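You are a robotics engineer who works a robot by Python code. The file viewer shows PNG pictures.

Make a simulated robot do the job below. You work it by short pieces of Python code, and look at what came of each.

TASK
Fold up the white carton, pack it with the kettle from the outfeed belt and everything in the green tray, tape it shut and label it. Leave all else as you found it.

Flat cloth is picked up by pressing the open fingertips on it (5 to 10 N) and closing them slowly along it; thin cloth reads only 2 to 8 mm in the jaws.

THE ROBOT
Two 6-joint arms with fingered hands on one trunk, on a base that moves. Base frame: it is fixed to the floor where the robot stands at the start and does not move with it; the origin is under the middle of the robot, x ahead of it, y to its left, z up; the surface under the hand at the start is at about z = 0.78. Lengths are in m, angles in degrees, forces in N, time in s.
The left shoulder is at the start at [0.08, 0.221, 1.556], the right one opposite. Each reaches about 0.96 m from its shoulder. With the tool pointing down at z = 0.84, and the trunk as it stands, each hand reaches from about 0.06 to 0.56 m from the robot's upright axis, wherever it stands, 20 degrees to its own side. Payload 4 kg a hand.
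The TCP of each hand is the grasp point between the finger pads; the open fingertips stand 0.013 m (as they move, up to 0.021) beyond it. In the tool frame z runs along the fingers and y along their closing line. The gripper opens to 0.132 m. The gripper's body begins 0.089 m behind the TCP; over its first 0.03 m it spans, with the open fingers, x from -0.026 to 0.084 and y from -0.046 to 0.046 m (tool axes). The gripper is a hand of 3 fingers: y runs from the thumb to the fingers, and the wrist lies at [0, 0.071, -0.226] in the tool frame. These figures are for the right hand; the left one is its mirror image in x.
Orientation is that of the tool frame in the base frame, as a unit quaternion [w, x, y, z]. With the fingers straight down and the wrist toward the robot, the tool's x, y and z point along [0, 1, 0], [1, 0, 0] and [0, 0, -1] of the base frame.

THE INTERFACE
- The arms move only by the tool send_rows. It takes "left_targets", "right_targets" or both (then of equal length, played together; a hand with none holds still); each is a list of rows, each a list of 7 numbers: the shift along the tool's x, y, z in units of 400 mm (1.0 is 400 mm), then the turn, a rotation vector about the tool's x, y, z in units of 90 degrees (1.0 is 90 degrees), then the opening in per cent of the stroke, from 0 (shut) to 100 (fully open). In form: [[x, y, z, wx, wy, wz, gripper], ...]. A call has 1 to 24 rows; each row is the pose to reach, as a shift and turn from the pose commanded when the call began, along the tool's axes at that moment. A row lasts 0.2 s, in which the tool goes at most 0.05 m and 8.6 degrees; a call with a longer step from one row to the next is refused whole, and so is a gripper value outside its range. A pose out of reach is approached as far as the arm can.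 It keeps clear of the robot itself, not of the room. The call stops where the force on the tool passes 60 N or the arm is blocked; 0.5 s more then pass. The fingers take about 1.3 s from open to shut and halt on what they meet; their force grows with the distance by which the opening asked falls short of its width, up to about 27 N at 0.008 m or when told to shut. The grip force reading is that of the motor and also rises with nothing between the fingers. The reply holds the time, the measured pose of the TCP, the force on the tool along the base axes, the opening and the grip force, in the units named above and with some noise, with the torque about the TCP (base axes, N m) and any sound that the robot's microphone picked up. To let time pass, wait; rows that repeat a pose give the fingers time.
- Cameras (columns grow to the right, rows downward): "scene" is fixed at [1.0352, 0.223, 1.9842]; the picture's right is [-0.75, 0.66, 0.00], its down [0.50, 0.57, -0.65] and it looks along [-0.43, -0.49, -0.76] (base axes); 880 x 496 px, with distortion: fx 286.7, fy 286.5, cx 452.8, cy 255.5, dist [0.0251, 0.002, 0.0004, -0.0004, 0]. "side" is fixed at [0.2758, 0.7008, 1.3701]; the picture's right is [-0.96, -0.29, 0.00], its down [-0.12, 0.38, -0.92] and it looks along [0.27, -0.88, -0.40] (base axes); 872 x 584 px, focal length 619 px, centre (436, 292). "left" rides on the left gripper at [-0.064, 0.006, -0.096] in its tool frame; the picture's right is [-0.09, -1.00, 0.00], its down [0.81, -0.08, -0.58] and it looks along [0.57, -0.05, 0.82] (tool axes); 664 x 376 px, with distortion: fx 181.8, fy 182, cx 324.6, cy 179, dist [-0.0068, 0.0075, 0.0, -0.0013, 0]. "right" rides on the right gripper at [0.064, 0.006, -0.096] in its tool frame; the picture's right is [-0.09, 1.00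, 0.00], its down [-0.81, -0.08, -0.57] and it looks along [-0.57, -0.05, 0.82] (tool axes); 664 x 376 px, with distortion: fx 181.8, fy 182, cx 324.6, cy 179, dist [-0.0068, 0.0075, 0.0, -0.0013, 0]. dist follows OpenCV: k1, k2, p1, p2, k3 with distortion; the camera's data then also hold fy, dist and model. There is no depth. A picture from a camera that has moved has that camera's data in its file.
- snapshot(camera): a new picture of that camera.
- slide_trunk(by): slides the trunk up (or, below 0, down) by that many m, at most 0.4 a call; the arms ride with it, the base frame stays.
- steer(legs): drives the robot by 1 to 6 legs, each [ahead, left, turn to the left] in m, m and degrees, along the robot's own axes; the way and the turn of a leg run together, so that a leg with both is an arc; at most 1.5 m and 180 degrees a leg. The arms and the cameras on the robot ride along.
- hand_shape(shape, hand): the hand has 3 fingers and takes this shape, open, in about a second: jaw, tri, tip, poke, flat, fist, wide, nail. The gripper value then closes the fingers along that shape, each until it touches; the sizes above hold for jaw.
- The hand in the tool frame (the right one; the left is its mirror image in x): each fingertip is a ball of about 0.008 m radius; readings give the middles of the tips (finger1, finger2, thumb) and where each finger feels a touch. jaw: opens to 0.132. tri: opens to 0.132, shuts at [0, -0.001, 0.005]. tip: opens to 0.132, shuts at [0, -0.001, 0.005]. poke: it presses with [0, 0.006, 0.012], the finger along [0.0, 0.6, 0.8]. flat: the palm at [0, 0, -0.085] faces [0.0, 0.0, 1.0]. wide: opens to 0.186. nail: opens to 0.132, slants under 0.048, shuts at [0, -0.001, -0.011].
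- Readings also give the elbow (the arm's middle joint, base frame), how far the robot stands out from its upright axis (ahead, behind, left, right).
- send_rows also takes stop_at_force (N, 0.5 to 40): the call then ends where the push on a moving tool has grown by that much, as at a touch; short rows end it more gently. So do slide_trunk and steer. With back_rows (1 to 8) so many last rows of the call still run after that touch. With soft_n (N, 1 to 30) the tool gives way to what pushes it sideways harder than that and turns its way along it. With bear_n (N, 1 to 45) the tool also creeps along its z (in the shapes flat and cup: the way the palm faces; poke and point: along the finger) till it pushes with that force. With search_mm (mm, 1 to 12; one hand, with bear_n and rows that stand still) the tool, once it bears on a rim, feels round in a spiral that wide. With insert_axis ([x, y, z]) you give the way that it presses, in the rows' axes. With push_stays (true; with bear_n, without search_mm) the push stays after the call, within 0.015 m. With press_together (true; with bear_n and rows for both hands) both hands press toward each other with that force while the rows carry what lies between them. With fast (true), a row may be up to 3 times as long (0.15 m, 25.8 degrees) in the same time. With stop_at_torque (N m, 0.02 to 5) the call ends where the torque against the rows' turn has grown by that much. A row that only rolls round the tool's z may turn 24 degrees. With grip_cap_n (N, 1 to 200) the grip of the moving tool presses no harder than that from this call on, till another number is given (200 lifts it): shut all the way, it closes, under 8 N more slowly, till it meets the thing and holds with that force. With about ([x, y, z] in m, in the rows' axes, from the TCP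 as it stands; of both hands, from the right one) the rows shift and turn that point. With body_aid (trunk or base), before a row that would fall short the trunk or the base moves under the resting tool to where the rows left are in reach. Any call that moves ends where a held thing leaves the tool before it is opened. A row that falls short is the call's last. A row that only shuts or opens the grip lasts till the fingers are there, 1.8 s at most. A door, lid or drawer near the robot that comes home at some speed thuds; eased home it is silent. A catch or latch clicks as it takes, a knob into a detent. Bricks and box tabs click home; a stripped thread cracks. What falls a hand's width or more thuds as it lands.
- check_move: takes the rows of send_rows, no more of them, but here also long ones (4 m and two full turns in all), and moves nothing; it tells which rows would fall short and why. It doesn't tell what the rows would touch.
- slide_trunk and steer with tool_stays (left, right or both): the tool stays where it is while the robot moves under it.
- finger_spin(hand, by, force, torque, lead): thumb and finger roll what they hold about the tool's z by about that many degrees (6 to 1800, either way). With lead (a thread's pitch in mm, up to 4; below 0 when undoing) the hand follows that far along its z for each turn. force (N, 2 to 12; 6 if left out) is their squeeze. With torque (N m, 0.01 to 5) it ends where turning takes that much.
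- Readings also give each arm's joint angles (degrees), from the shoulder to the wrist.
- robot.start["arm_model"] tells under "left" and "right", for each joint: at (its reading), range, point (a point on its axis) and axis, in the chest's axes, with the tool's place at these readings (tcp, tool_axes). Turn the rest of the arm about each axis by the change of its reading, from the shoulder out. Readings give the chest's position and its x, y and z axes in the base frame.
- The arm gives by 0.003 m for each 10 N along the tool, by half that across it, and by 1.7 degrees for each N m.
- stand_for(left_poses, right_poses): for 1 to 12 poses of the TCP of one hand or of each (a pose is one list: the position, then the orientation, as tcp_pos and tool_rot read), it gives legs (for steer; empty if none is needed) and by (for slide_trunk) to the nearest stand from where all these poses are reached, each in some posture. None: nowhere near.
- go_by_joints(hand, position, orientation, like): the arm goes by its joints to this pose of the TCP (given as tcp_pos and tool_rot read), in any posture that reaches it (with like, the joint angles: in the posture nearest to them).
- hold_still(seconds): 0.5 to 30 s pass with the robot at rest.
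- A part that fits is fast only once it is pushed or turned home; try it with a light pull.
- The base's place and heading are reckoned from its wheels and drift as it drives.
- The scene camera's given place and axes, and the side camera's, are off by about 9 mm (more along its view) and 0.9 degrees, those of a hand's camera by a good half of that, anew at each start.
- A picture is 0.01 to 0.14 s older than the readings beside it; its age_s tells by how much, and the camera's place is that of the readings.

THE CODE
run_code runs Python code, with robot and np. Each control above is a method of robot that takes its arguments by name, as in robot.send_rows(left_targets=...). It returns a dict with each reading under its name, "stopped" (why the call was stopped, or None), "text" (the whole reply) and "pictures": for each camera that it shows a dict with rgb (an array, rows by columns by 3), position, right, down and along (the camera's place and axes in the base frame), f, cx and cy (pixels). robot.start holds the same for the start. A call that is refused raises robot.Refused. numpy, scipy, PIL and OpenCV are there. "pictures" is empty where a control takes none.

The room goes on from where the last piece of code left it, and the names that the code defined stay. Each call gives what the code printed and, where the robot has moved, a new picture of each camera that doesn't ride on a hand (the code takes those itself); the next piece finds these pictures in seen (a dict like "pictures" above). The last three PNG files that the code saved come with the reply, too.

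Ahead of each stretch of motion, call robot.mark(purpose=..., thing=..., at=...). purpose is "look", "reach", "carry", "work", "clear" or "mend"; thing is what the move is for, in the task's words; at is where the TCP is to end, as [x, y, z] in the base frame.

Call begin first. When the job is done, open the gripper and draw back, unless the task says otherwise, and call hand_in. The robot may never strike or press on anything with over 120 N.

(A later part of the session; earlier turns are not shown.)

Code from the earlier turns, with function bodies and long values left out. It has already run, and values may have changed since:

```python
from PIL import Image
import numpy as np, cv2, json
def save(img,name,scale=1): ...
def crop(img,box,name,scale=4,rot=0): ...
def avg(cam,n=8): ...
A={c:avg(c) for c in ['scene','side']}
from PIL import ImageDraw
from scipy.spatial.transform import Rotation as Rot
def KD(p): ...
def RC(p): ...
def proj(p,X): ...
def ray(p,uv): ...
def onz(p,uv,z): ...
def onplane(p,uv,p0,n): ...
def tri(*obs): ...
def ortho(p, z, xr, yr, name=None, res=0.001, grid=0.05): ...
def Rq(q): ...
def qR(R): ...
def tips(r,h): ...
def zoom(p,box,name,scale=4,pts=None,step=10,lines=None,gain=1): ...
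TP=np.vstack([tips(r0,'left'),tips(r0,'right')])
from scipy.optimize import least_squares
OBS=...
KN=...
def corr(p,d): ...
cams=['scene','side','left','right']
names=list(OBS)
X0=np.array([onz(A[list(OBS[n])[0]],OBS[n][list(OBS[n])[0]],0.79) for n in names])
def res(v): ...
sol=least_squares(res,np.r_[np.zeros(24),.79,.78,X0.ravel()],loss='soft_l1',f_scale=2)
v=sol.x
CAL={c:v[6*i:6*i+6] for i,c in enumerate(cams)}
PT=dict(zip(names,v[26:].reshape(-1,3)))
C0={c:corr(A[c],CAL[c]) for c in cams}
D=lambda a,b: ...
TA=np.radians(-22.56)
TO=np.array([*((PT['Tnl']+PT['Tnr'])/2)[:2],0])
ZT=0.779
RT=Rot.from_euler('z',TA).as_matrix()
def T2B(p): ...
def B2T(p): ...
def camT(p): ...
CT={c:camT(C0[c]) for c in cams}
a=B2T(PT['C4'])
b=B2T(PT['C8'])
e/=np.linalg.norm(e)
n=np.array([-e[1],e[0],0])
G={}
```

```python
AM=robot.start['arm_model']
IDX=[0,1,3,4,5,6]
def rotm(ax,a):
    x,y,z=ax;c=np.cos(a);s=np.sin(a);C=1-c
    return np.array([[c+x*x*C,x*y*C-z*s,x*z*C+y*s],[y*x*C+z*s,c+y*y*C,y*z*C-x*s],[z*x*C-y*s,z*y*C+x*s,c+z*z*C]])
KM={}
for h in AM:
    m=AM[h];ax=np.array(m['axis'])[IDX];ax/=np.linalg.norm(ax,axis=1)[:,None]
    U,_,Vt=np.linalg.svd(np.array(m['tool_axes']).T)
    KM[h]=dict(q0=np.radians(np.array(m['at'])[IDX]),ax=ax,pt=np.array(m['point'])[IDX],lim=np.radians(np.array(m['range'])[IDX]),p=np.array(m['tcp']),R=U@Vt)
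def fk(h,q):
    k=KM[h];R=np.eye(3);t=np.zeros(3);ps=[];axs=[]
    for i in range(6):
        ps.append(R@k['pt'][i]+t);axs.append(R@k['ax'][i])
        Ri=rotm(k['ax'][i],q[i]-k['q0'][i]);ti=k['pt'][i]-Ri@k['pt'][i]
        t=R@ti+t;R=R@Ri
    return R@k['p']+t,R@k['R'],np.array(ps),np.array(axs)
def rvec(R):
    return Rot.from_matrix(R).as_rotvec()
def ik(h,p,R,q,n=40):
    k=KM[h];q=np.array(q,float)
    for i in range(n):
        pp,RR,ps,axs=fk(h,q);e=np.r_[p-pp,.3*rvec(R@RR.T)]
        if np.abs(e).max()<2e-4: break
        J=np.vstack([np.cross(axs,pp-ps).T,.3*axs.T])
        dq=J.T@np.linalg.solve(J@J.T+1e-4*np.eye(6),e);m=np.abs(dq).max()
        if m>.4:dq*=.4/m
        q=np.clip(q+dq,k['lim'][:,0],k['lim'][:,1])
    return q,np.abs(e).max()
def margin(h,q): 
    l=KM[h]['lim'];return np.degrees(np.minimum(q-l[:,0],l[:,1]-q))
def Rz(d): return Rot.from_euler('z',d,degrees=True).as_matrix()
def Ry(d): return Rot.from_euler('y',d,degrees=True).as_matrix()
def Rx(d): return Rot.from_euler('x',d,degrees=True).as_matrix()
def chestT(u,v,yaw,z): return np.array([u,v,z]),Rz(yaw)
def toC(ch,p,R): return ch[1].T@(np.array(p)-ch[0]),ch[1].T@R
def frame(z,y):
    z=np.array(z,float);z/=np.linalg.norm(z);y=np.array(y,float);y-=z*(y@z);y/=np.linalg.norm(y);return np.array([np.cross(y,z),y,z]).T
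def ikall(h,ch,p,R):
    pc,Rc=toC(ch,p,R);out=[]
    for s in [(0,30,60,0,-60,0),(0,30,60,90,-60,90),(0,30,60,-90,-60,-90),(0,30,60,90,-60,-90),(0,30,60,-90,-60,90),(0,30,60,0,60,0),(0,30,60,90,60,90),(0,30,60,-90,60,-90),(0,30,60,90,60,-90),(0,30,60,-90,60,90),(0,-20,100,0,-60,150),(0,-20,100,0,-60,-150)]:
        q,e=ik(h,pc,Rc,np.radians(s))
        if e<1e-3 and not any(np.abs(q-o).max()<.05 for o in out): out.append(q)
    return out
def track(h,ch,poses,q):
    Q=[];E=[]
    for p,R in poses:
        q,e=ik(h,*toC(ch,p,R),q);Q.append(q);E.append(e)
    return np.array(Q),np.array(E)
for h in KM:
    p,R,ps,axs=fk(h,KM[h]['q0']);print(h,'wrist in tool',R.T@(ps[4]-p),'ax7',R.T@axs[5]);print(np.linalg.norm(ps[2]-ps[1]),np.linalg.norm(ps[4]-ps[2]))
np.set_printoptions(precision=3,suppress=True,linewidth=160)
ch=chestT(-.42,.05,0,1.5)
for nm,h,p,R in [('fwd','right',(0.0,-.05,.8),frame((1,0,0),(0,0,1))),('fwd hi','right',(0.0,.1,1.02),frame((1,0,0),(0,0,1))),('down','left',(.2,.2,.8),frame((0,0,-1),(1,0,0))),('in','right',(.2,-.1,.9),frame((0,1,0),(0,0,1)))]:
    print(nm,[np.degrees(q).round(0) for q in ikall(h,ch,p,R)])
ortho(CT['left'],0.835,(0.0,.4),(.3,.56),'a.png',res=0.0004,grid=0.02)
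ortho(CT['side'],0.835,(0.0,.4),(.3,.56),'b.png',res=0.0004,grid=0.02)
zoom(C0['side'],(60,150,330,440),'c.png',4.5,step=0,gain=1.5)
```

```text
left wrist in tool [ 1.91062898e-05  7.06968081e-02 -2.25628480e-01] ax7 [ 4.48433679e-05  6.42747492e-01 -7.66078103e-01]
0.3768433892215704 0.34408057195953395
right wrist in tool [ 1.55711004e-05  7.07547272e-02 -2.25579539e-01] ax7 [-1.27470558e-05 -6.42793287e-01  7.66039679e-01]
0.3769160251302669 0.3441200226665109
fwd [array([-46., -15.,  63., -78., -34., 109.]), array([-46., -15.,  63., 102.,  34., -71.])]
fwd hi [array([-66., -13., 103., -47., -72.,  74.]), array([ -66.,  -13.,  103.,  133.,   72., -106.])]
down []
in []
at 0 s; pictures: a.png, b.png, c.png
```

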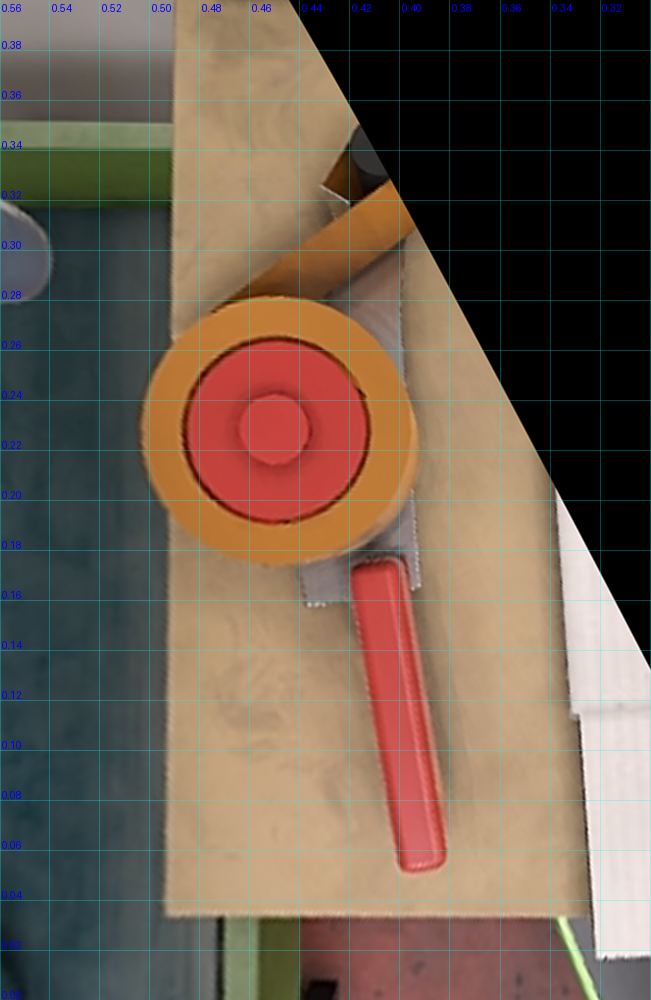

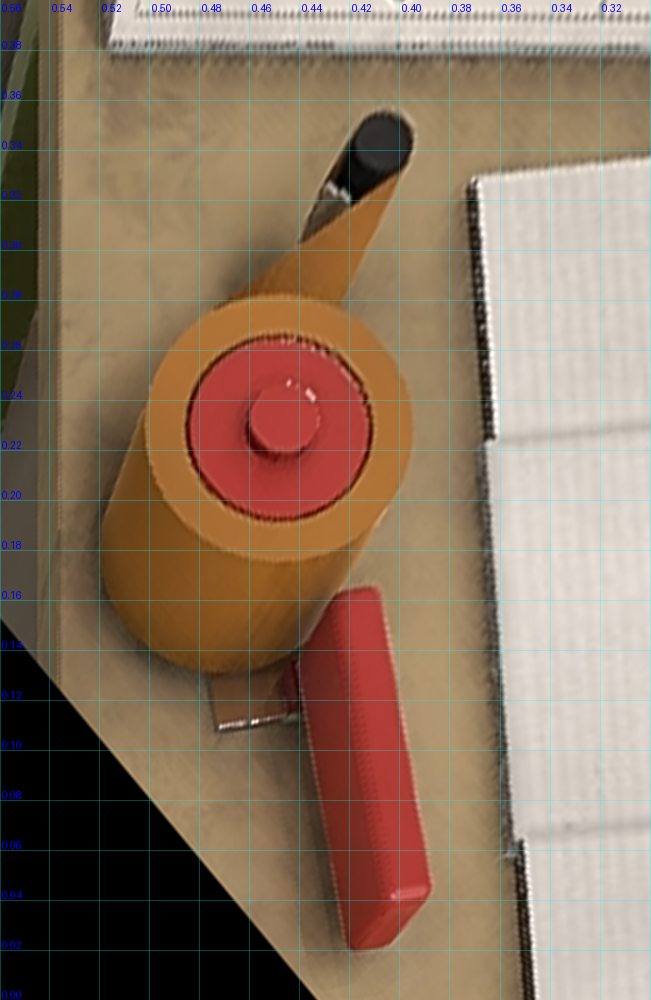

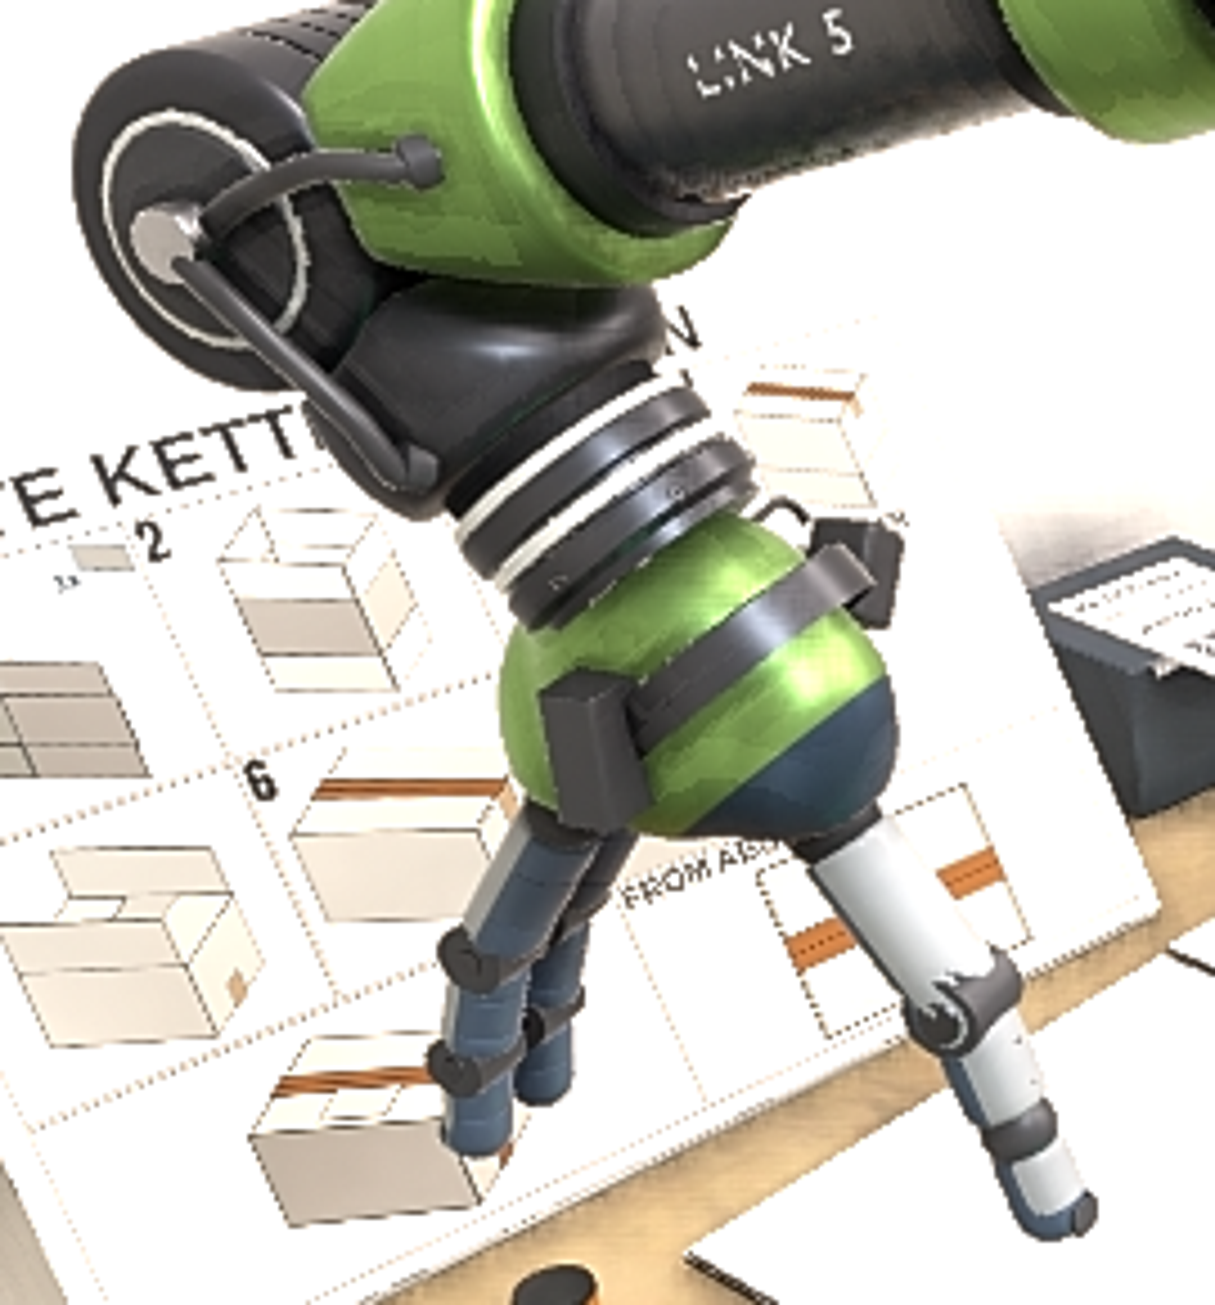

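```python
def hand_caps(h,g=100):
    s=1 if h=='right' else -1; w=0.0085+0.066*g/100
    C=[((0,0,-.128),(0,0,-.128),.046),((0,0,-.141),(0,.071,-.226),.036),((s*.066,.006,-.102),(s*.072,.006,-.118),.018),((-s*.045,.0,-.12),(-s*.045,.015,-.10),.012)]
    km=.034+.030*g/100; kz=-.040-.006*g/100
    for x,sg in [(.012,1),(-.012,1),(0,-1)]:
        C+=[((x,sg*.03,-.092),(x,sg*km,kz),.011),((x,sg*km,kz),(x,sg*w,.005),.0085)]
    return [(np.array(a),np.array(b),r) for a,b,r in C]
def arm_caps(h,ch,q,g=100):
    p,R,ps,axs=fk(h,q);W=lambda x:ch[0]+ch[1]@x
    C=[(W(p+R@a),W(p+R@b),r) for a,b,r in hand_caps(h,g)]
    C+=[(W(ps[4]-axs[4]*.012),W(ps[4]+axs[4]*.012),.052),(W(ps[4]),W(ps[3]),.044),(W(ps[3]),W(ps[2]),.052),(W(ps[2]-axs[2]*.015),W(ps[2]+axs[2]*.015),.064),(W(ps[2]),W(ps[1]),.055)]
    return C
def cap_pts(C,step=.015):
    P=[];Rr=[]
    for a,b,r in C:
        n=max(1,int(np.ceil(np.linalg.norm(b-a)/step))+1)
        for t in np.linspace(0,1,n): P.append(a+(b-a)*t);Rr.append(r)
    return np.array(P),np.array(Rr)
def capdist(C1,C2):
    P,r=cap_pts(C1);Q,s=cap_pts(C2)
    return float((np.linalg.norm(P[:,None]-Q[None],axis=2)-r[:,None]-s[None]).min())
def boxdist(C,c,half,R=np.eye(3)):
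    P,r=cap_pts(C,.008);d=np.abs((P-c)@R)-half
    return float((np.linalg.norm(np.maximum(d,0),axis=1)+np.minimum(d.max(1),0)-r).min())
def drawcaps(p,C,box,name,scale=2,lines=None):
    im=zoom(p,box,None,scale,step=0,lines=lines);d=ImageDraw.Draw(im,'RGBA');P,r=cap_pts(C,.03)
    for x,rr in zip(P,r):
        uv=proj(p,x)
        if not np.isfinite(uv).all(): continue
        k=rr*p['f']/((x-p['position'])@p['along'])*scale;u,v=(uv-box[:2]+.5)*scale
        d.ellipse([u-k,v-k,u+k,v+k],outline=(255,0,0,160))
    im.save(name)
# odometry frame <-> table frame (updated after drives)
OD=dict(R=RT.copy(),o=TO.copy())
def T2O(p): return np.asarray(p,float)@OD['R'].T+OD['o']
def O2T(p): return (np.asarray(p,float)-OD['o'])@OD['R']
ST=dict(r=robot.start)
def pose(h,r=None):
    r=r or ST['r'];q=np.array(r[h+'_tool_rot'],float);return O2T(r[h+'_tcp_pos']),OD['R'].T@Rq(q/np.linalg.norm(q))
def chest(r=None):
    r=r or ST['r'];U,_,Vt=np.linalg.svd(np.array(r['chest axes']).T);return O2T(r['chest position']),OD['R'].T@(U@Vt)
def joints(h,r=None): return np.radians(np.array((r or ST['r'])[h+'_joint angles'])[IDX])
drawcaps(CT['side'],arm_caps('left',chest(),joints('left'))+arm_caps('right',chest(),joints('right')),(40,0,720,440),'a.png',2.2)
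for nm,uv,z in [('blue1',(722,242),.2),('blue2',(730,290),.2),('blue3',(835,318),.2),('bluefoot',(703,305),0),('bluefoot2',(700,265),0)]: print(nm,onz(CT['scene'],uv,z))
print('ctrl',tri((CT['scene'],(672,373)),(CT['left'],(528,256))))
ortho(CT['scene'],0.0,(-2,1),(-1.5,1.2),'b.png',res=0.003,grid=0.25)
```

```text
blue1 [-2.07 -0.28  0.2 ]
blue2 [-1.715  0.093  0.2  ]
blue3 [-2.133  0.457  0.2  ]
bluefoot [-1.655  0.08   0.   ]
bluefoot2 [-1.959 -0.231  0.   ]
ctrl (array([-0.368,  0.488,  0.855]), [0.0017, 0.0017])
at 0 s; pictures: a.png, b.png
```

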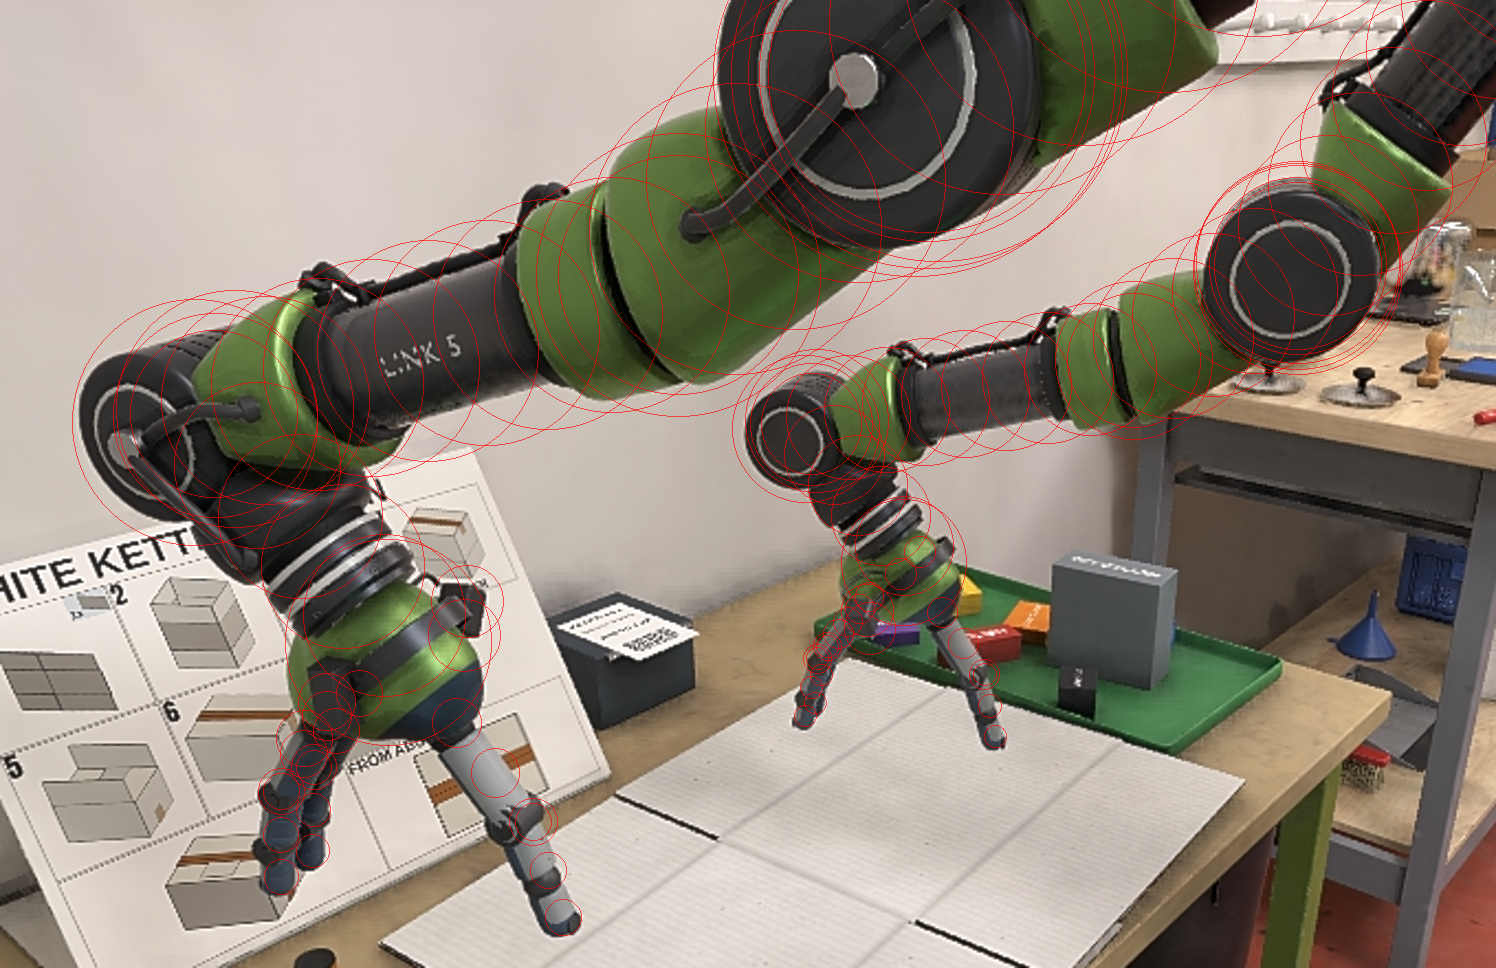

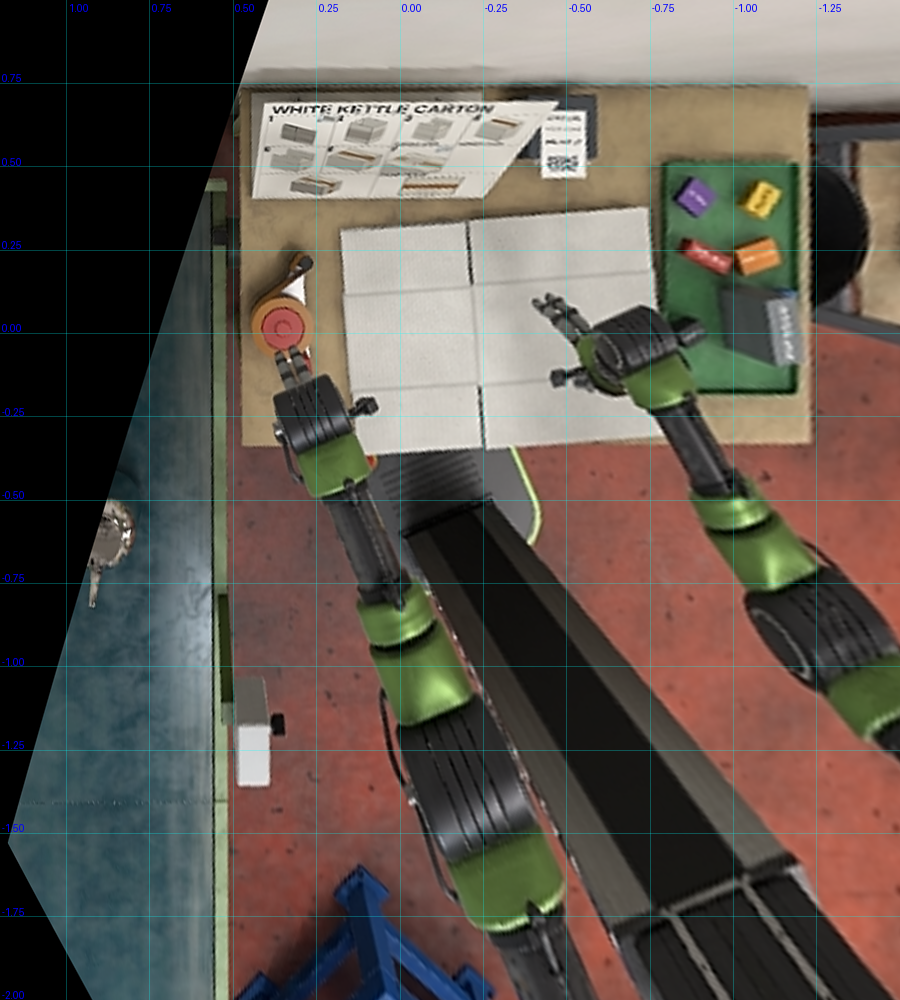

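```python
from scipy.spatial.transform import Slerp
def interp(keys,dp=.04,da=8):
    out=[keys[0]]
    for (p0,R0),(p1,R1) in zip(keys[:-1],keys[1:]):
        p0=np.array(p0,float);p1=np.array(p1,float);w=rvec(R0.T@R1)
        n=max(1,int(np.ceil(max(np.linalg.norm(p1-p0)/dp,np.degrees(np.linalg.norm(w))/da))))
        for t in np.arange(1,n+1)/n: out.append((p0+(p1-p0)*t,R0@Rot.from_rotvec(w*t).as_matrix()))
    return out
def best_track(h,ch,poses):
    best=(-99,None)
    for q in ikall(h,ch,*poses[0]):
        Q,E=track(h,ch,poses,q)
        m=min(min(margin(h,x).min() for x in Q),np.degrees(np.abs(Q[:,4])).min()) if E.max()<1e-3 else -E.max()*100
        if m>best[0]: best=(m,Q)
    return best
FWD=frame((1,0,0),(0,0,1));DOWN=frame((0,0,-1),(1,0,0))
CW,CL,CH,CF=.232,.33,.182,.114
def stand_path(gl,gr,sb=.12,st=.21,yaw=-90):
    # tube frame origin: centre of tube
    c0=np.array([-.04+.205,.31-CL/2,ZT+CW/2]);Ls=[];Rs=[]
    pl=np.array([-.18,CL/2-sb,-CW/2]);pr=np.array([-.18,CL/2-st,CW/2])
    for th in np.linspace(3,115,8):
        t=np.radians(th);Rs.append((np.array([c0[0]-.18,.31-CW*np.cos(t)-st,ZT+CW*np.sin(t)]),Rz(gr)@FWD));Ls.append((c0+pl,Rz(-gl)@FWD))
    for a in np.linspace(0,90,8):
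        M=Ry(a);t=np.radians(a);c=np.array([c0[0]+.03*a/90,c0[1]-.08*a/90,ZT+.205*np.sin(t)+CW/2*np.cos(t)])
        Ls.append((c+M@pl,M@Rz(-gl)@FWD));Rs.append((c+M@pr,M@Rz(gr)@FWD))
    for y in np.linspace(0,yaw,8)[1:]:
        M=Rz(y)@Ry(90);Ls.append((c+M@pl,M@Rz(-gl)@FWD));Rs.append((c+M@pr,M@Rz(gr)@FWD))
    return Ls,Rs
import itertools,time
t0=time.time()
for ur,z in [(-.45,1.45),(-.45,1.58),(-.55,1.45),(-.55,1.58)]:
    ch=chestT(ur,.05,0,z)
    print(ur,z,'L',[(g,[round(best_track('left',ch,stand_path(g,0)[0][:n])[0],1) for n in (8,16,23)]) for g in (-15,0,15,30)])
    print('      R',[(g,[round(best_track('right',ch,stand_path(0,g)[1][:n])[0],1) for n in (8,16,23)]) for g in (15,30,45)])
print(time.time()-t0)
```

```text
-0.45 1.45 L [(-15, [np.float64(46.6), np.float64(-35.9), np.float64(-35.9)]), (0, [np.float64(24.6), np.float64(-28.4), np.float64(-37.0)]), (15, [np.float64(5.3), np.float64(-23.0), np.float64(-26.5)]), (30, [np.float64(32.2), np.float64(-17.7), np.float64(-43.1)])]
      R [(15, [np.float64(18.6), np.float64(-13.6), np.float64(-50.7)]), (30, [np.float64(27.1), np.float64(-9.3), np.float64(-9.3)]), (45, [np.float64(27.8), np.float64(-7.4), np.float64(-17.3)])]
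-0.45 1.58 L [(-15, [-99, -99, -99]), (0, [-99, -99, -99]), (15, [-99, -99, -99]), (30, [-99, -99, -99])]
      R [(15, [-99, -99, -99]), (30, [-99, -99, -99]), (45, [-99, -99, -99])]
-0.55 1.45 L [(-15, [np.float64(35.9), np.float64(-36.8), np.float64(-36.9)]), (0, [np.float64(16.2), np.float64(-23.1), np.float64(-31.4)]), (15, [np.float64(9.6), np.float64(-16.7), np.float64(-24.9)]), (30, [np.float64(29.8), np.float64(-14.5), np.float64(-20.2)])]
      R [(15, [np.float64(17.8), np.float64(-12.3), np.float64(-60.4)]), (30, [np.float64(36.8), np.float64(-10.5), np.float64(-23.1)]), (45, [np.float64(39.1), np.float64(-8.5), np.float64(-11.3)])]
-0.55 1.58 L [(-15, [-99, -99, -99]), (0, [-99, -99, -99]), (15, [-99, -99, -99]), (30, [-99, -99, -99])]
      R [(15, [-99, -99, -99]), (30, [-99, -99, -99]), (45, [-99, -99, -99])]
13.82605791091919
at 0 s; pictures: none, as the robot has not moved
```

```python
def stand_path(gl,gr,sb=.14,st=.19,slipL=0,slipR=0,cv=.05):
    c0=np.array([-.04+.205,.31-CL/2,ZT+CW/2]);Ls=[];Rs=[]
    pl=np.array([-.18,CL/2-sb,-CW/2]);pr=np.array([-.18,CL/2-st,CW/2])
    for th in np.linspace(3,115,8):
        t=np.radians(th);Rs.append((np.array([c0[0]-.18,.31-CW*np.cos(t)-st,ZT+CW*np.sin(t)]),Rz(gr)@FWD));Ls.append((c0+pl,Rz(-gl)@FWD))
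    for a in np.linspace(0,90,8):
        M=Rx(a);t=np.radians(a);c=np.array([c0[0],c0[1]+(cv-c0[1])*a/90,ZT+CL/2*np.sin(t)+CW/2*np.cos(t)])
        Ls.append((c+M@pl,M@Rz(-gl)@FWD));Rs.append((c+M@pr,M@Rz(gr)@FWD))
    for a in np.linspace(0,90,8)[1:]:
        M=Ry(a)@Rx(90);t=np.radians(a);c=np.array([c0[0]+.03*a/90,cv,ZT+.205*np.sin(t)+CL/2*np.cos(t)])
        Ls.append((c+M@pl,M@Rz(-gl+slipL*a/90)@FWD));Rs.append((c+M@pr,M@Rz(gr+slipR*a/90)@FWD))
    return Ls,Rs
f1=lambda x:round(float(x),1)
for ur,z in [(-.45,1.40),(-.45,1.48),(-.55,1.4),(-.55,1.46)]:
    ch=chestT(ur,.05,0,z);ch2=chestT(ur,.05,0,1.58)
    def ev(h,P): return [f1(best_track(h,ch,P[:8])[0]),f1(best_track(h,ch,P[:16])[0]),f1(best_track(h,ch2,P[15:])[0])]
    print(ur,z,'L',[(g,ev('left',stand_path(g,0)[0])) for g in (-30,-15,0,15,30)])
    print('      R',[(g,ev('right',stand_path(0,g)[1])) for g in (15,30,45)])
```

```text
-0.45 1.4 L [(-30, [45.7, 15.2, -99.0]), (-15, [48.1, 19.9, 7.8]), (0, [32.9, 22.2, -0.2]), (15, [11.3, 11.3, -2.8]), (30, [30.6, 16.4, -5.4])]
      R [(15, [17.6, 16.2, -99.0]), (30, [19.3, 16.9, -99.0]), (45, [20.6, 17.0, -99.0])]
-0.45 1.48 L [(-30, [46.0, 10.0, -99.0]), (-15, [47.1, 17.6, 7.8]), (0, [27.8, 22.3, -0.2]), (15, [3.4, 3.4, -2.8]), (30, [25.7, 22.3, -5.4])]
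      R [(15, [11.2, 11.2, -99.0]), (30, [32.6, 14.0, -99.0]), (45, [33.9, -3.1, -99.0])]
-0.55 1.4 L [(-30, [56.1, 26.8, -99.0]), (-15, [43.5, 34.8, -99.0]), (0, [25.0, 25.0, -2.2]), (15, [15.9, 15.9, -7.6]), (30, [31.5, 26.8, -10.1])]
      R [(15, [21.5, 21.5, -99.0]), (30, [29.4, 21.4, -99.0]), (45, [32.2, 19.3, -99.0])]
-0.55 1.46 L [(-30, [38.4, 21.1, -99.0]), (-15, [37.6, 31.9, -99.0]), (0, [18.6, 18.6, -2.2]), (15, [5.3, 5.3, -7.6]), (30, [25.7, 25.7, -10.1])]
      R [(15, [13.3, 13.3, -99.0]), (30, [33.5, 18.2, -99.0]), (45, [41.6, -4.1, -99.0])]
at 0 s; pictures: none, as the robot has not moved
```

```python
CMD={};GR={'left':100.,'right':100.}
def sync(r=None,hands=('left','right')):
    if r is not None: ST['r']=r
    for h in hands: CMD[h]=pose(h)
sync()
def ori(pitch=0,yaw=0,roll=0):
    "tool z: pitch down from forward, yaw to the left; roll about tool z (0: fingers on top, +: fingers to the right)"
    return Rz(yaw)@Ry(pitch)@Rx(roll)@FWD
def smooth_path(keys,n=None,vp=.04,va=7.5,ease=True,blend=True):
    "keys: (p,R,g); returns n rows after the first key, corners rounded a little"
    P=np.array([k[0] for k in keys],float);Rs=Rot.from_matrix(np.array([k[1] for k in keys]));g=np.array([k[2] for k in keys],float)
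    d=np.array([max(np.linalg.norm(P[i+1]-P[i])/vp,np.degrees((Rs[i].inv()*Rs[i+1]).magnitude())/va,abs(g[i+1]-g[i])/15,1e-3) for i in range(len(P)-1)])
    s=np.r_[0,np.cumsum(d)];S=s[-1]
    need=int(np.ceil(S+(1.5 if ease else 0)-1e-6))
    if n is None: return max(need,1)
    t=np.arange(1,n+1)
    if ease and n>=3:
        w=np.ones(n);w[0]=w[-1]=.45
        if n>=6: w[1]=w[-2]=.85
        t=np.cumsum(w)/w.sum()*S
    else: t=t/n*S
    t=np.minimum(t,S);sl=Slerp(s,Rs)
    return [(np.array([np.interp(x,s,P[:,j]) for j in range(3)]),sl(x).as_matrix(),float(np.interp(x,s,g))) for x in t]
def fill(h,keys,start=None):
    cur=start or (CMD[h][0],CMD[h][1],GR[h]);out=[cur]
    for k in keys:
        k=list(k)+[None]*(3-len(k));cur=tuple(cur[i] if k[i] is None else (np.array(k[i],float) if i<2 else float(k[i])) for i in range(3));out.append(cur)
    return out
def plan(L=None,R=None,vp=.04,va=7.5,n=None,ease=True):
    K={h:fill(h,k) for h,k in (('left',L),('right',R)) if k is not None}
    n=n or max(smooth_path(k,None,vp,va,ease) for k in K.values())
    return {h:smooth_path(k,n,vp,va,ease) for h,k in K.items()}
TABLE=(np.array([.33,0,ZT-.015]),np.array([.33,.52,.015]))
def dry(PL,ch=None,q0=None,boxes={},verbose=True):
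    ch=ch or chest();q0=q0 or {h:joints(h) for h in KM};Q={};n=len(next(iter(PL.values())));ok=True
    for h in KM:
        if h in PL:
            q,E=track(h,ch,[(p,R) for p,R,g in PL[h]],q0[h]);Q[h]=q;m=np.array([margin(h,x) for x in q]);st=np.degrees(np.abs(np.diff(np.vstack([q0[h],q]),axis=0))).max()
            ok&=E.max()<1.5e-3
            if verbose: print(h,'n',n,'err %.4f'%E.max(),'margin',m.min(0).round(0),'min|j6| %.0f'%np.degrees(np.abs(q[:,4]).min()),'step %.0f'%st,'end',np.degrees(q[-1]).round(0))
        else: Q[h]=np.tile(q0[h],(n,1))
    dd=[];db={}
    for i in range(n):
        C={h:arm_caps(h,ch,Q[h][i],PL[h][i][2] if h in PL else GR[h]) for h in KM};dd.append(capdist(C['left'],C['right']))
        for k,b in dict(table=TABLE,**boxes).items():
            for h in PL: db.setdefault(k+'_'+h[0],[]).append(boxdist(C[h],*b))
    if verbose: print('  arms %.3f@%d'%(min(dd),np.argmin(dd)),{k:(round(min(x),3),int(np.argmin(x))) for k,x in db.items()})
    ST['ok']=ok
    return {h:Q[h][-1] for h in KM}
def show(r=None):
    r=r or ST['r']
    if r.get('stopped'): print('STOPPED:',r['stopped'])
    for h in KM:
        p,R=pose(h,r);print(h,p.round(4),'z',R[:,2].round(2),'y',R[:,1].round(2),'F',(np.array(r[h+'_force'])@OD['R']).round(1),'T',(np.array(r[h+'_torque'])@OD['R']).round(2),'w',r[h+'_grip_width'],'gf',r[h+'_grip_force'],'q',np.degrees(joints(h,r)).round(0))
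    ex=[l for l in r['text'].split('\n') if not any(l.startswith(a) for a in ('t:','left_tcp','left_tool','left_force:','left_torque','left_grip','left_shape','left_fingertips','left_joint','left_elbow','right_tcp','right_tool','right_force:','right_torque','right_grip','right_shape','right_fingertips','right_joint','right_elbow','trunk travel','robot x','stands out','chest'))]
    print('t',r['t'],ex)
def run(PL,hold=0,quiet=False,**kw):
    PL={h:list(v)+[v[-1]]*hold for h,v in PL.items()};n=len(next(iter(PL.values())));nc=int(np.ceil(n/24));b=np.linspace(0,n,nc+1).round().astype(int)
    for i0,i1 in zip(b[:-1],b[1:]):
        args={}
        for h,v in PL.items():
            p0,R0=CMD[h];args[h+'_targets']=[[*map(float,R0.T@(p-p0)/.4),*map(float,np.degrees(rvec(R0.T@R))/90),float(np.clip(g,0,100))] for p,R,g in v[i0:i1]]
        r=robot.send_rows(**args,**kw);ST['r']=r
        for h,v in PL.items():
            CMD[h]=(v[i1-1][0].copy(),v[i1-1][1].copy());GR[h]=v[i1-1][2]
            p,R=pose(h);e=np.linalg.norm(p-CMD[h][0]);ea=np.degrees(np.linalg.norm(rvec(R.T@CMD[h][1])))
            if r['stopped'] or 'bear_n' in kw or 'soft_n' in kw: CMD[h]=(p,R)
            elif e>.004 or ea>2: print('!! off',h,round(e,4),round(ea,1))
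        if r['stopped']: break
    if not quiet: show(r)
    return r
def go(L=None,R=None,vp=.04,va=7.5,n=None,ease=True,hold=0,boxes={},quiet=False,**kw):
    PL=plan(L,R,vp,va,n,ease);dry(PL,boxes=boxes,verbose=not quiet)
    if not ST['ok']: raise RuntimeError('not reachable')
    return run(PL,hold,quiet,**kw)
def mark(purpose,thing,p): robot.mark(purpose=purpose,thing=thing,at=[round(float(x),3) for x in T2O(p)])
def cam(c,n=1):
    p=corr(avg(c,n),CAL[c])
    if c in('scene','side'): return camT(p)
    q=dict(p);q['position']=O2T(p['position'])
    for k in ['right','down','along']: q[k]=np.asarray(p[k])@OD['R']
    return q
# ---- dry run of phase 1
class Sim:
    def __init__(s,ch,q=None):
        s.ch=ch;s.q=q or {h:joints(h) for h in KM};s.g=dict(GR)
    def cur(s,h):
        p,R,_,_=fk(h,s.q[h]);return (s.ch[0]+s.ch[1]@p,s.ch[1]@R,s.g[h])
    def go(s,name,L=None,R=None,boxes={}):
        print('--',name);K={h:fill(h,k,s.cur(h)) for h,k in (('left',L),('right',R)) if k is not None}
        n=max(smooth_path(k) for k in K.values());PL={h:smooth_path(k,n) for h,k in K.items()};old=dict(GR);GR.update(s.g)
        s.q=dry(PL,s.ch,s.q,boxes);GR.update(old)
        for h in PL: s.g[h]=PL[h][-1][2]
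s=Sim(chestT(-.5,.05,0,1.556));dz=.125
s.go('pre',[((.19,.08,.83+dz),ori(55,-15),0)],[((-.075,-.01,.80+dz),ori(0,35),60)])
s.ch=chestT(-.5,.05,0,1.556-dz)
s.go('press',[((.19,.08,.80),),((.145,.08,.80),)])
s.go('under',None,[((-.075,.0,.812),),((-.02,.01,.812),),((-.02,.01,.85),),((-.02,-.12,.85),),((-.02,-.12,.81),None,0)])
s.go('Lfront',[((.10,.10,.86),),((-.08,.18,.84),ori(15,-30),30),((-.07,.2,.782),ori(0,-30),30),((-.02,.17,.782),)],[((-.02,-.11,.87),)])
Ls,Rs=stand_path(30,35,slipL=58,slipR=-10)
s.go('open',None,Rs[2:8]+[Rs[8]])
s.go('roll',Ls[8:16],Rs[8:16])
s.go('pitch',Ls[16:],Rs[16:])
print(s.cur('left'),s.cur('right'))
```

```text
-- pre
left n 15 err 0.0002 margin [ 89.  74.  23. 162.   1. 169.] min|j6| 87 step 5 end [-18.  33.  48.   0. -87.   3.]
right n 15 err 0.0001 margin [ 96.  43.  50. 109.   0. 103.] min|j6| 22 step 14 end [-11. -23.  84.  55. -22. -69.]
  arms 0.171@13 {'table_l': (0.159, 14), 'table_r': (0.094, 0)}
-- press
left n 4 err 0.0001 margin [ 88.  90.  40. 164.  28. 168.] min|j6| 81 step 10 end [-19.  25.  56.   0. -87.   4.]
  arms 0.120@3 {'table_l': (0.004, 3)}
-- under
right n 12 err 0.0001 margin [ 87.  42.  56. 106.  64.  83.] min|j6| 22 step 12 end [ 20. -15.  80.  58. -48. -89.]
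  arms 0.056@2 {'table_r': (0.007, 2)}
-- Lfront
left n 13 err 0.0001 margin [88. 37. 40. 99. 14. 81.] min|j6| 28 step 22 end [  3. -16.  75.  62. -28. -82.]
right n 13 err 0.0000 margin [ 87.  46.  52. 107.  63.  84.] min|j6| 48 step 1 end [ 17. -20.  95.  50. -52. -77.]
  arms 0.157@0 {'table_l': (0.007, 12), 'table_r': (0.021, 0)}
-- open
right n 14 err 0.0000 margin [ 59.  42.  29. 116.  64. 100.] min|j6| 48 step 12 end [-36. -16. 116.  -1. -50.   1.]
  arms 0.098@10 {'table_r': (0.075, 0)}
-- roll
left n 14 err 0.0001 margin [68. 41. 26. 97. 27. 95.] min|j6| 28 step 17 end [-39. -16. 116. -67. -88. -32.]
right n 14 err 0.0001 margin [74. 43. 29. 18. 37. 84.] min|j6| 40 step 15 end [ -9.  -5.  50. 146. -78. -88.]
  arms 0.153@12 {'table_l': (0.002, 0), 'table_r': (0.073, 13)}
-- pitch
left n 15 err 0.0000 margin [68. 51. 16. 98.  2. 80.] min|j6| 89 step 8 end [ -18.   42.   87.  -50. -108.  -87.]
right n 15 err 0.0001 margin [97. 39.  8. 19. 10. 65.] min|j6| 31 step 33 end [  -4.   34.  103.   40. -105.  107.]
  arms 0.072@14 {'table_l': (0.182, 0), 'table_r': (0.089, 0)}
(array([0.22 , 0.166, 1.164]), array([[ 0.883, -0.   ,  0.469],
       [-0.   , -1.   , -0.   ],
       [ 0.469,  0.   , -0.883]]), 30.0) (array([ 0.17 , -0.066,  1.164]), array([[ 0.906, -0.   ,  0.423],
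       [-0.   , -1.   , -0.   ],
       [ 0.423,  0.   , -0.906]]), 0.0)
at 0 s; pictures: none, as the robot has not moved
```

```python
def base(r=None):
    x,y,hd=(r or ST['r'])['robot x, y, heading'];p=O2T([x,y,0]);return p[0],p[1],hd-np.degrees(np.arctan2(OD['R'][1,0],OD['R'][0,0]))
def leg(frm,to):
    th=to[2]-frm[2];d=Rz(-frm[2]-th/2)@np.array([to[0]-frm[0],to[1]-frm[1],0])/np.sinc(np.radians(th)/2/np.pi);return [float(d[0]),float(d[1]),float(th)]
def drive(*targets,**kw):
    b=base();legs=[]
    for t in targets: legs.append(leg(b,t));b=t
    r=robot.steer(legs=legs,**kw);sync(r);print('legs',np.round(legs,3),'base',np.round(base(),3));show(r);return r
def trunk(z,**kw):
    r=robot.slide_trunk(by=float(z-chest()[0][2]),**kw);sync(r);show(r);print('chest',chest()[0]);return r
mark('reach','white carton',(.14,.27,.986))
r=drive((-.5,.05,0))
```

```text
legs [[ -0.135   0.096 -22.46 ]] base [-0.499  0.045  0.06 ]
left [0.146 0.266 0.984] z [-0.  0. -1.] y [ 1. -0. -0.] F [0.5 0.3 1. ] T [-0.01  0.05  0.  ] w 0.1318 gf 0.0 q [   0.   53.   19.    0. -111.    0.]
right [ 0.027 -0.166  0.877] z [-0. -0. -1.] y [ 1. -0. -0.] F [-0.   0.1  0.4] T [-0.03  0.02 -0.03] w 0.1317 gf 0.1 q [  -1.   25.   50.    1. -114.    1.]
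t 2.4 []
at 2 s; pictures: scene, side
```

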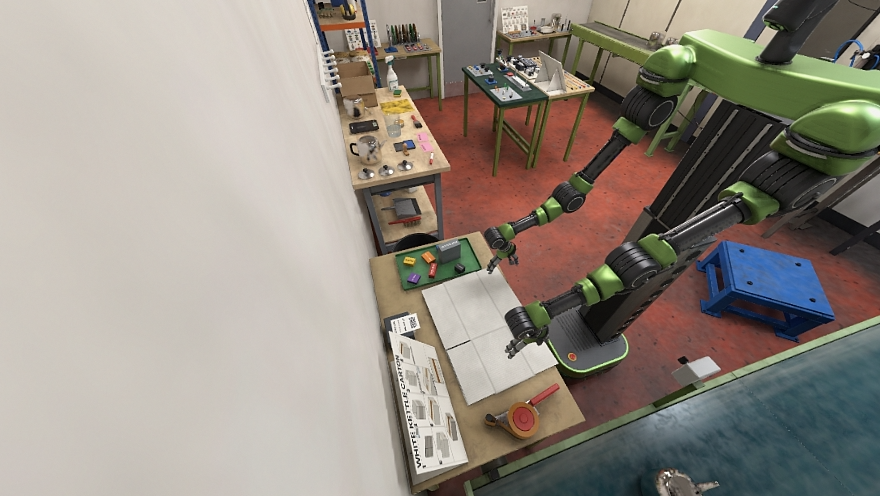

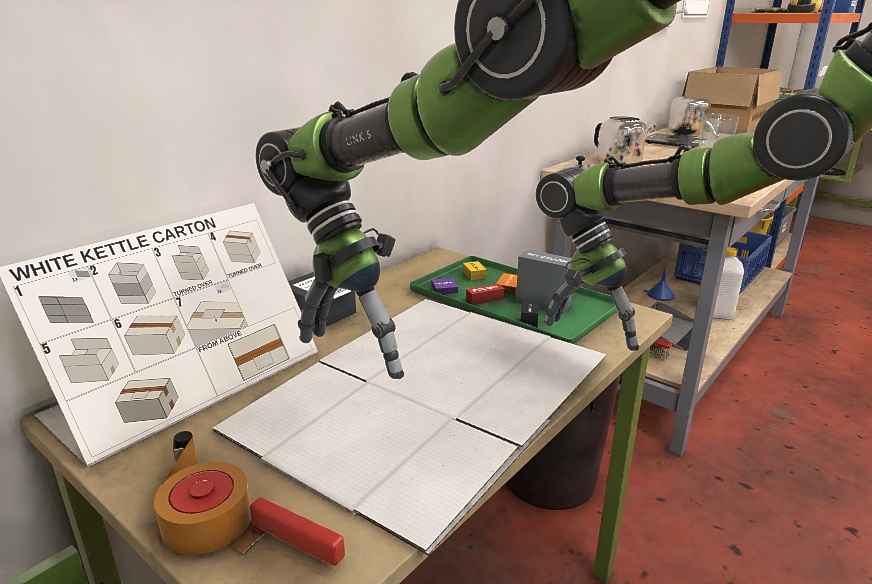

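```python
SD=cam('side',10);SC=cam('scene',10)
src=np.float32([[-3,267],[254,203],[317.5,350.7],[88,466]]);dst=np.float32([[0,0],[1500,0],[1500,1000],[0,1000]])
M=cv2.getPerspectiveTransform(src,dst)
save(np.clip(cv2.warpPerspective(SD['rgb'].astype(np.float32),M,(1500,1000),flags=cv2.INTER_LANCZOS4),0,255),'a.png')
def tipsT(h): return O2T(tips(ST['r'],h))
TPn=np.vstack([tipsT('left'),tipsT('right')])
zoom(SD,(280,250,660,400),'b.png',4,TPn)
HL=cam('left',4);HR=cam('right',4)
pts=[B2T(PT[n]) for n in names]
im=Image.new('RGB',(1328,1504));im.paste(zoom(HL,(0,0,664,376),None,2,pts,step=0),(0,0));im.paste(zoom(HR,(0,0,664,376),None,2,pts,step=0),(0,752));im.save('c.png')
```

```text
at 2 s; pictures: a.png, b.png, c.png
```

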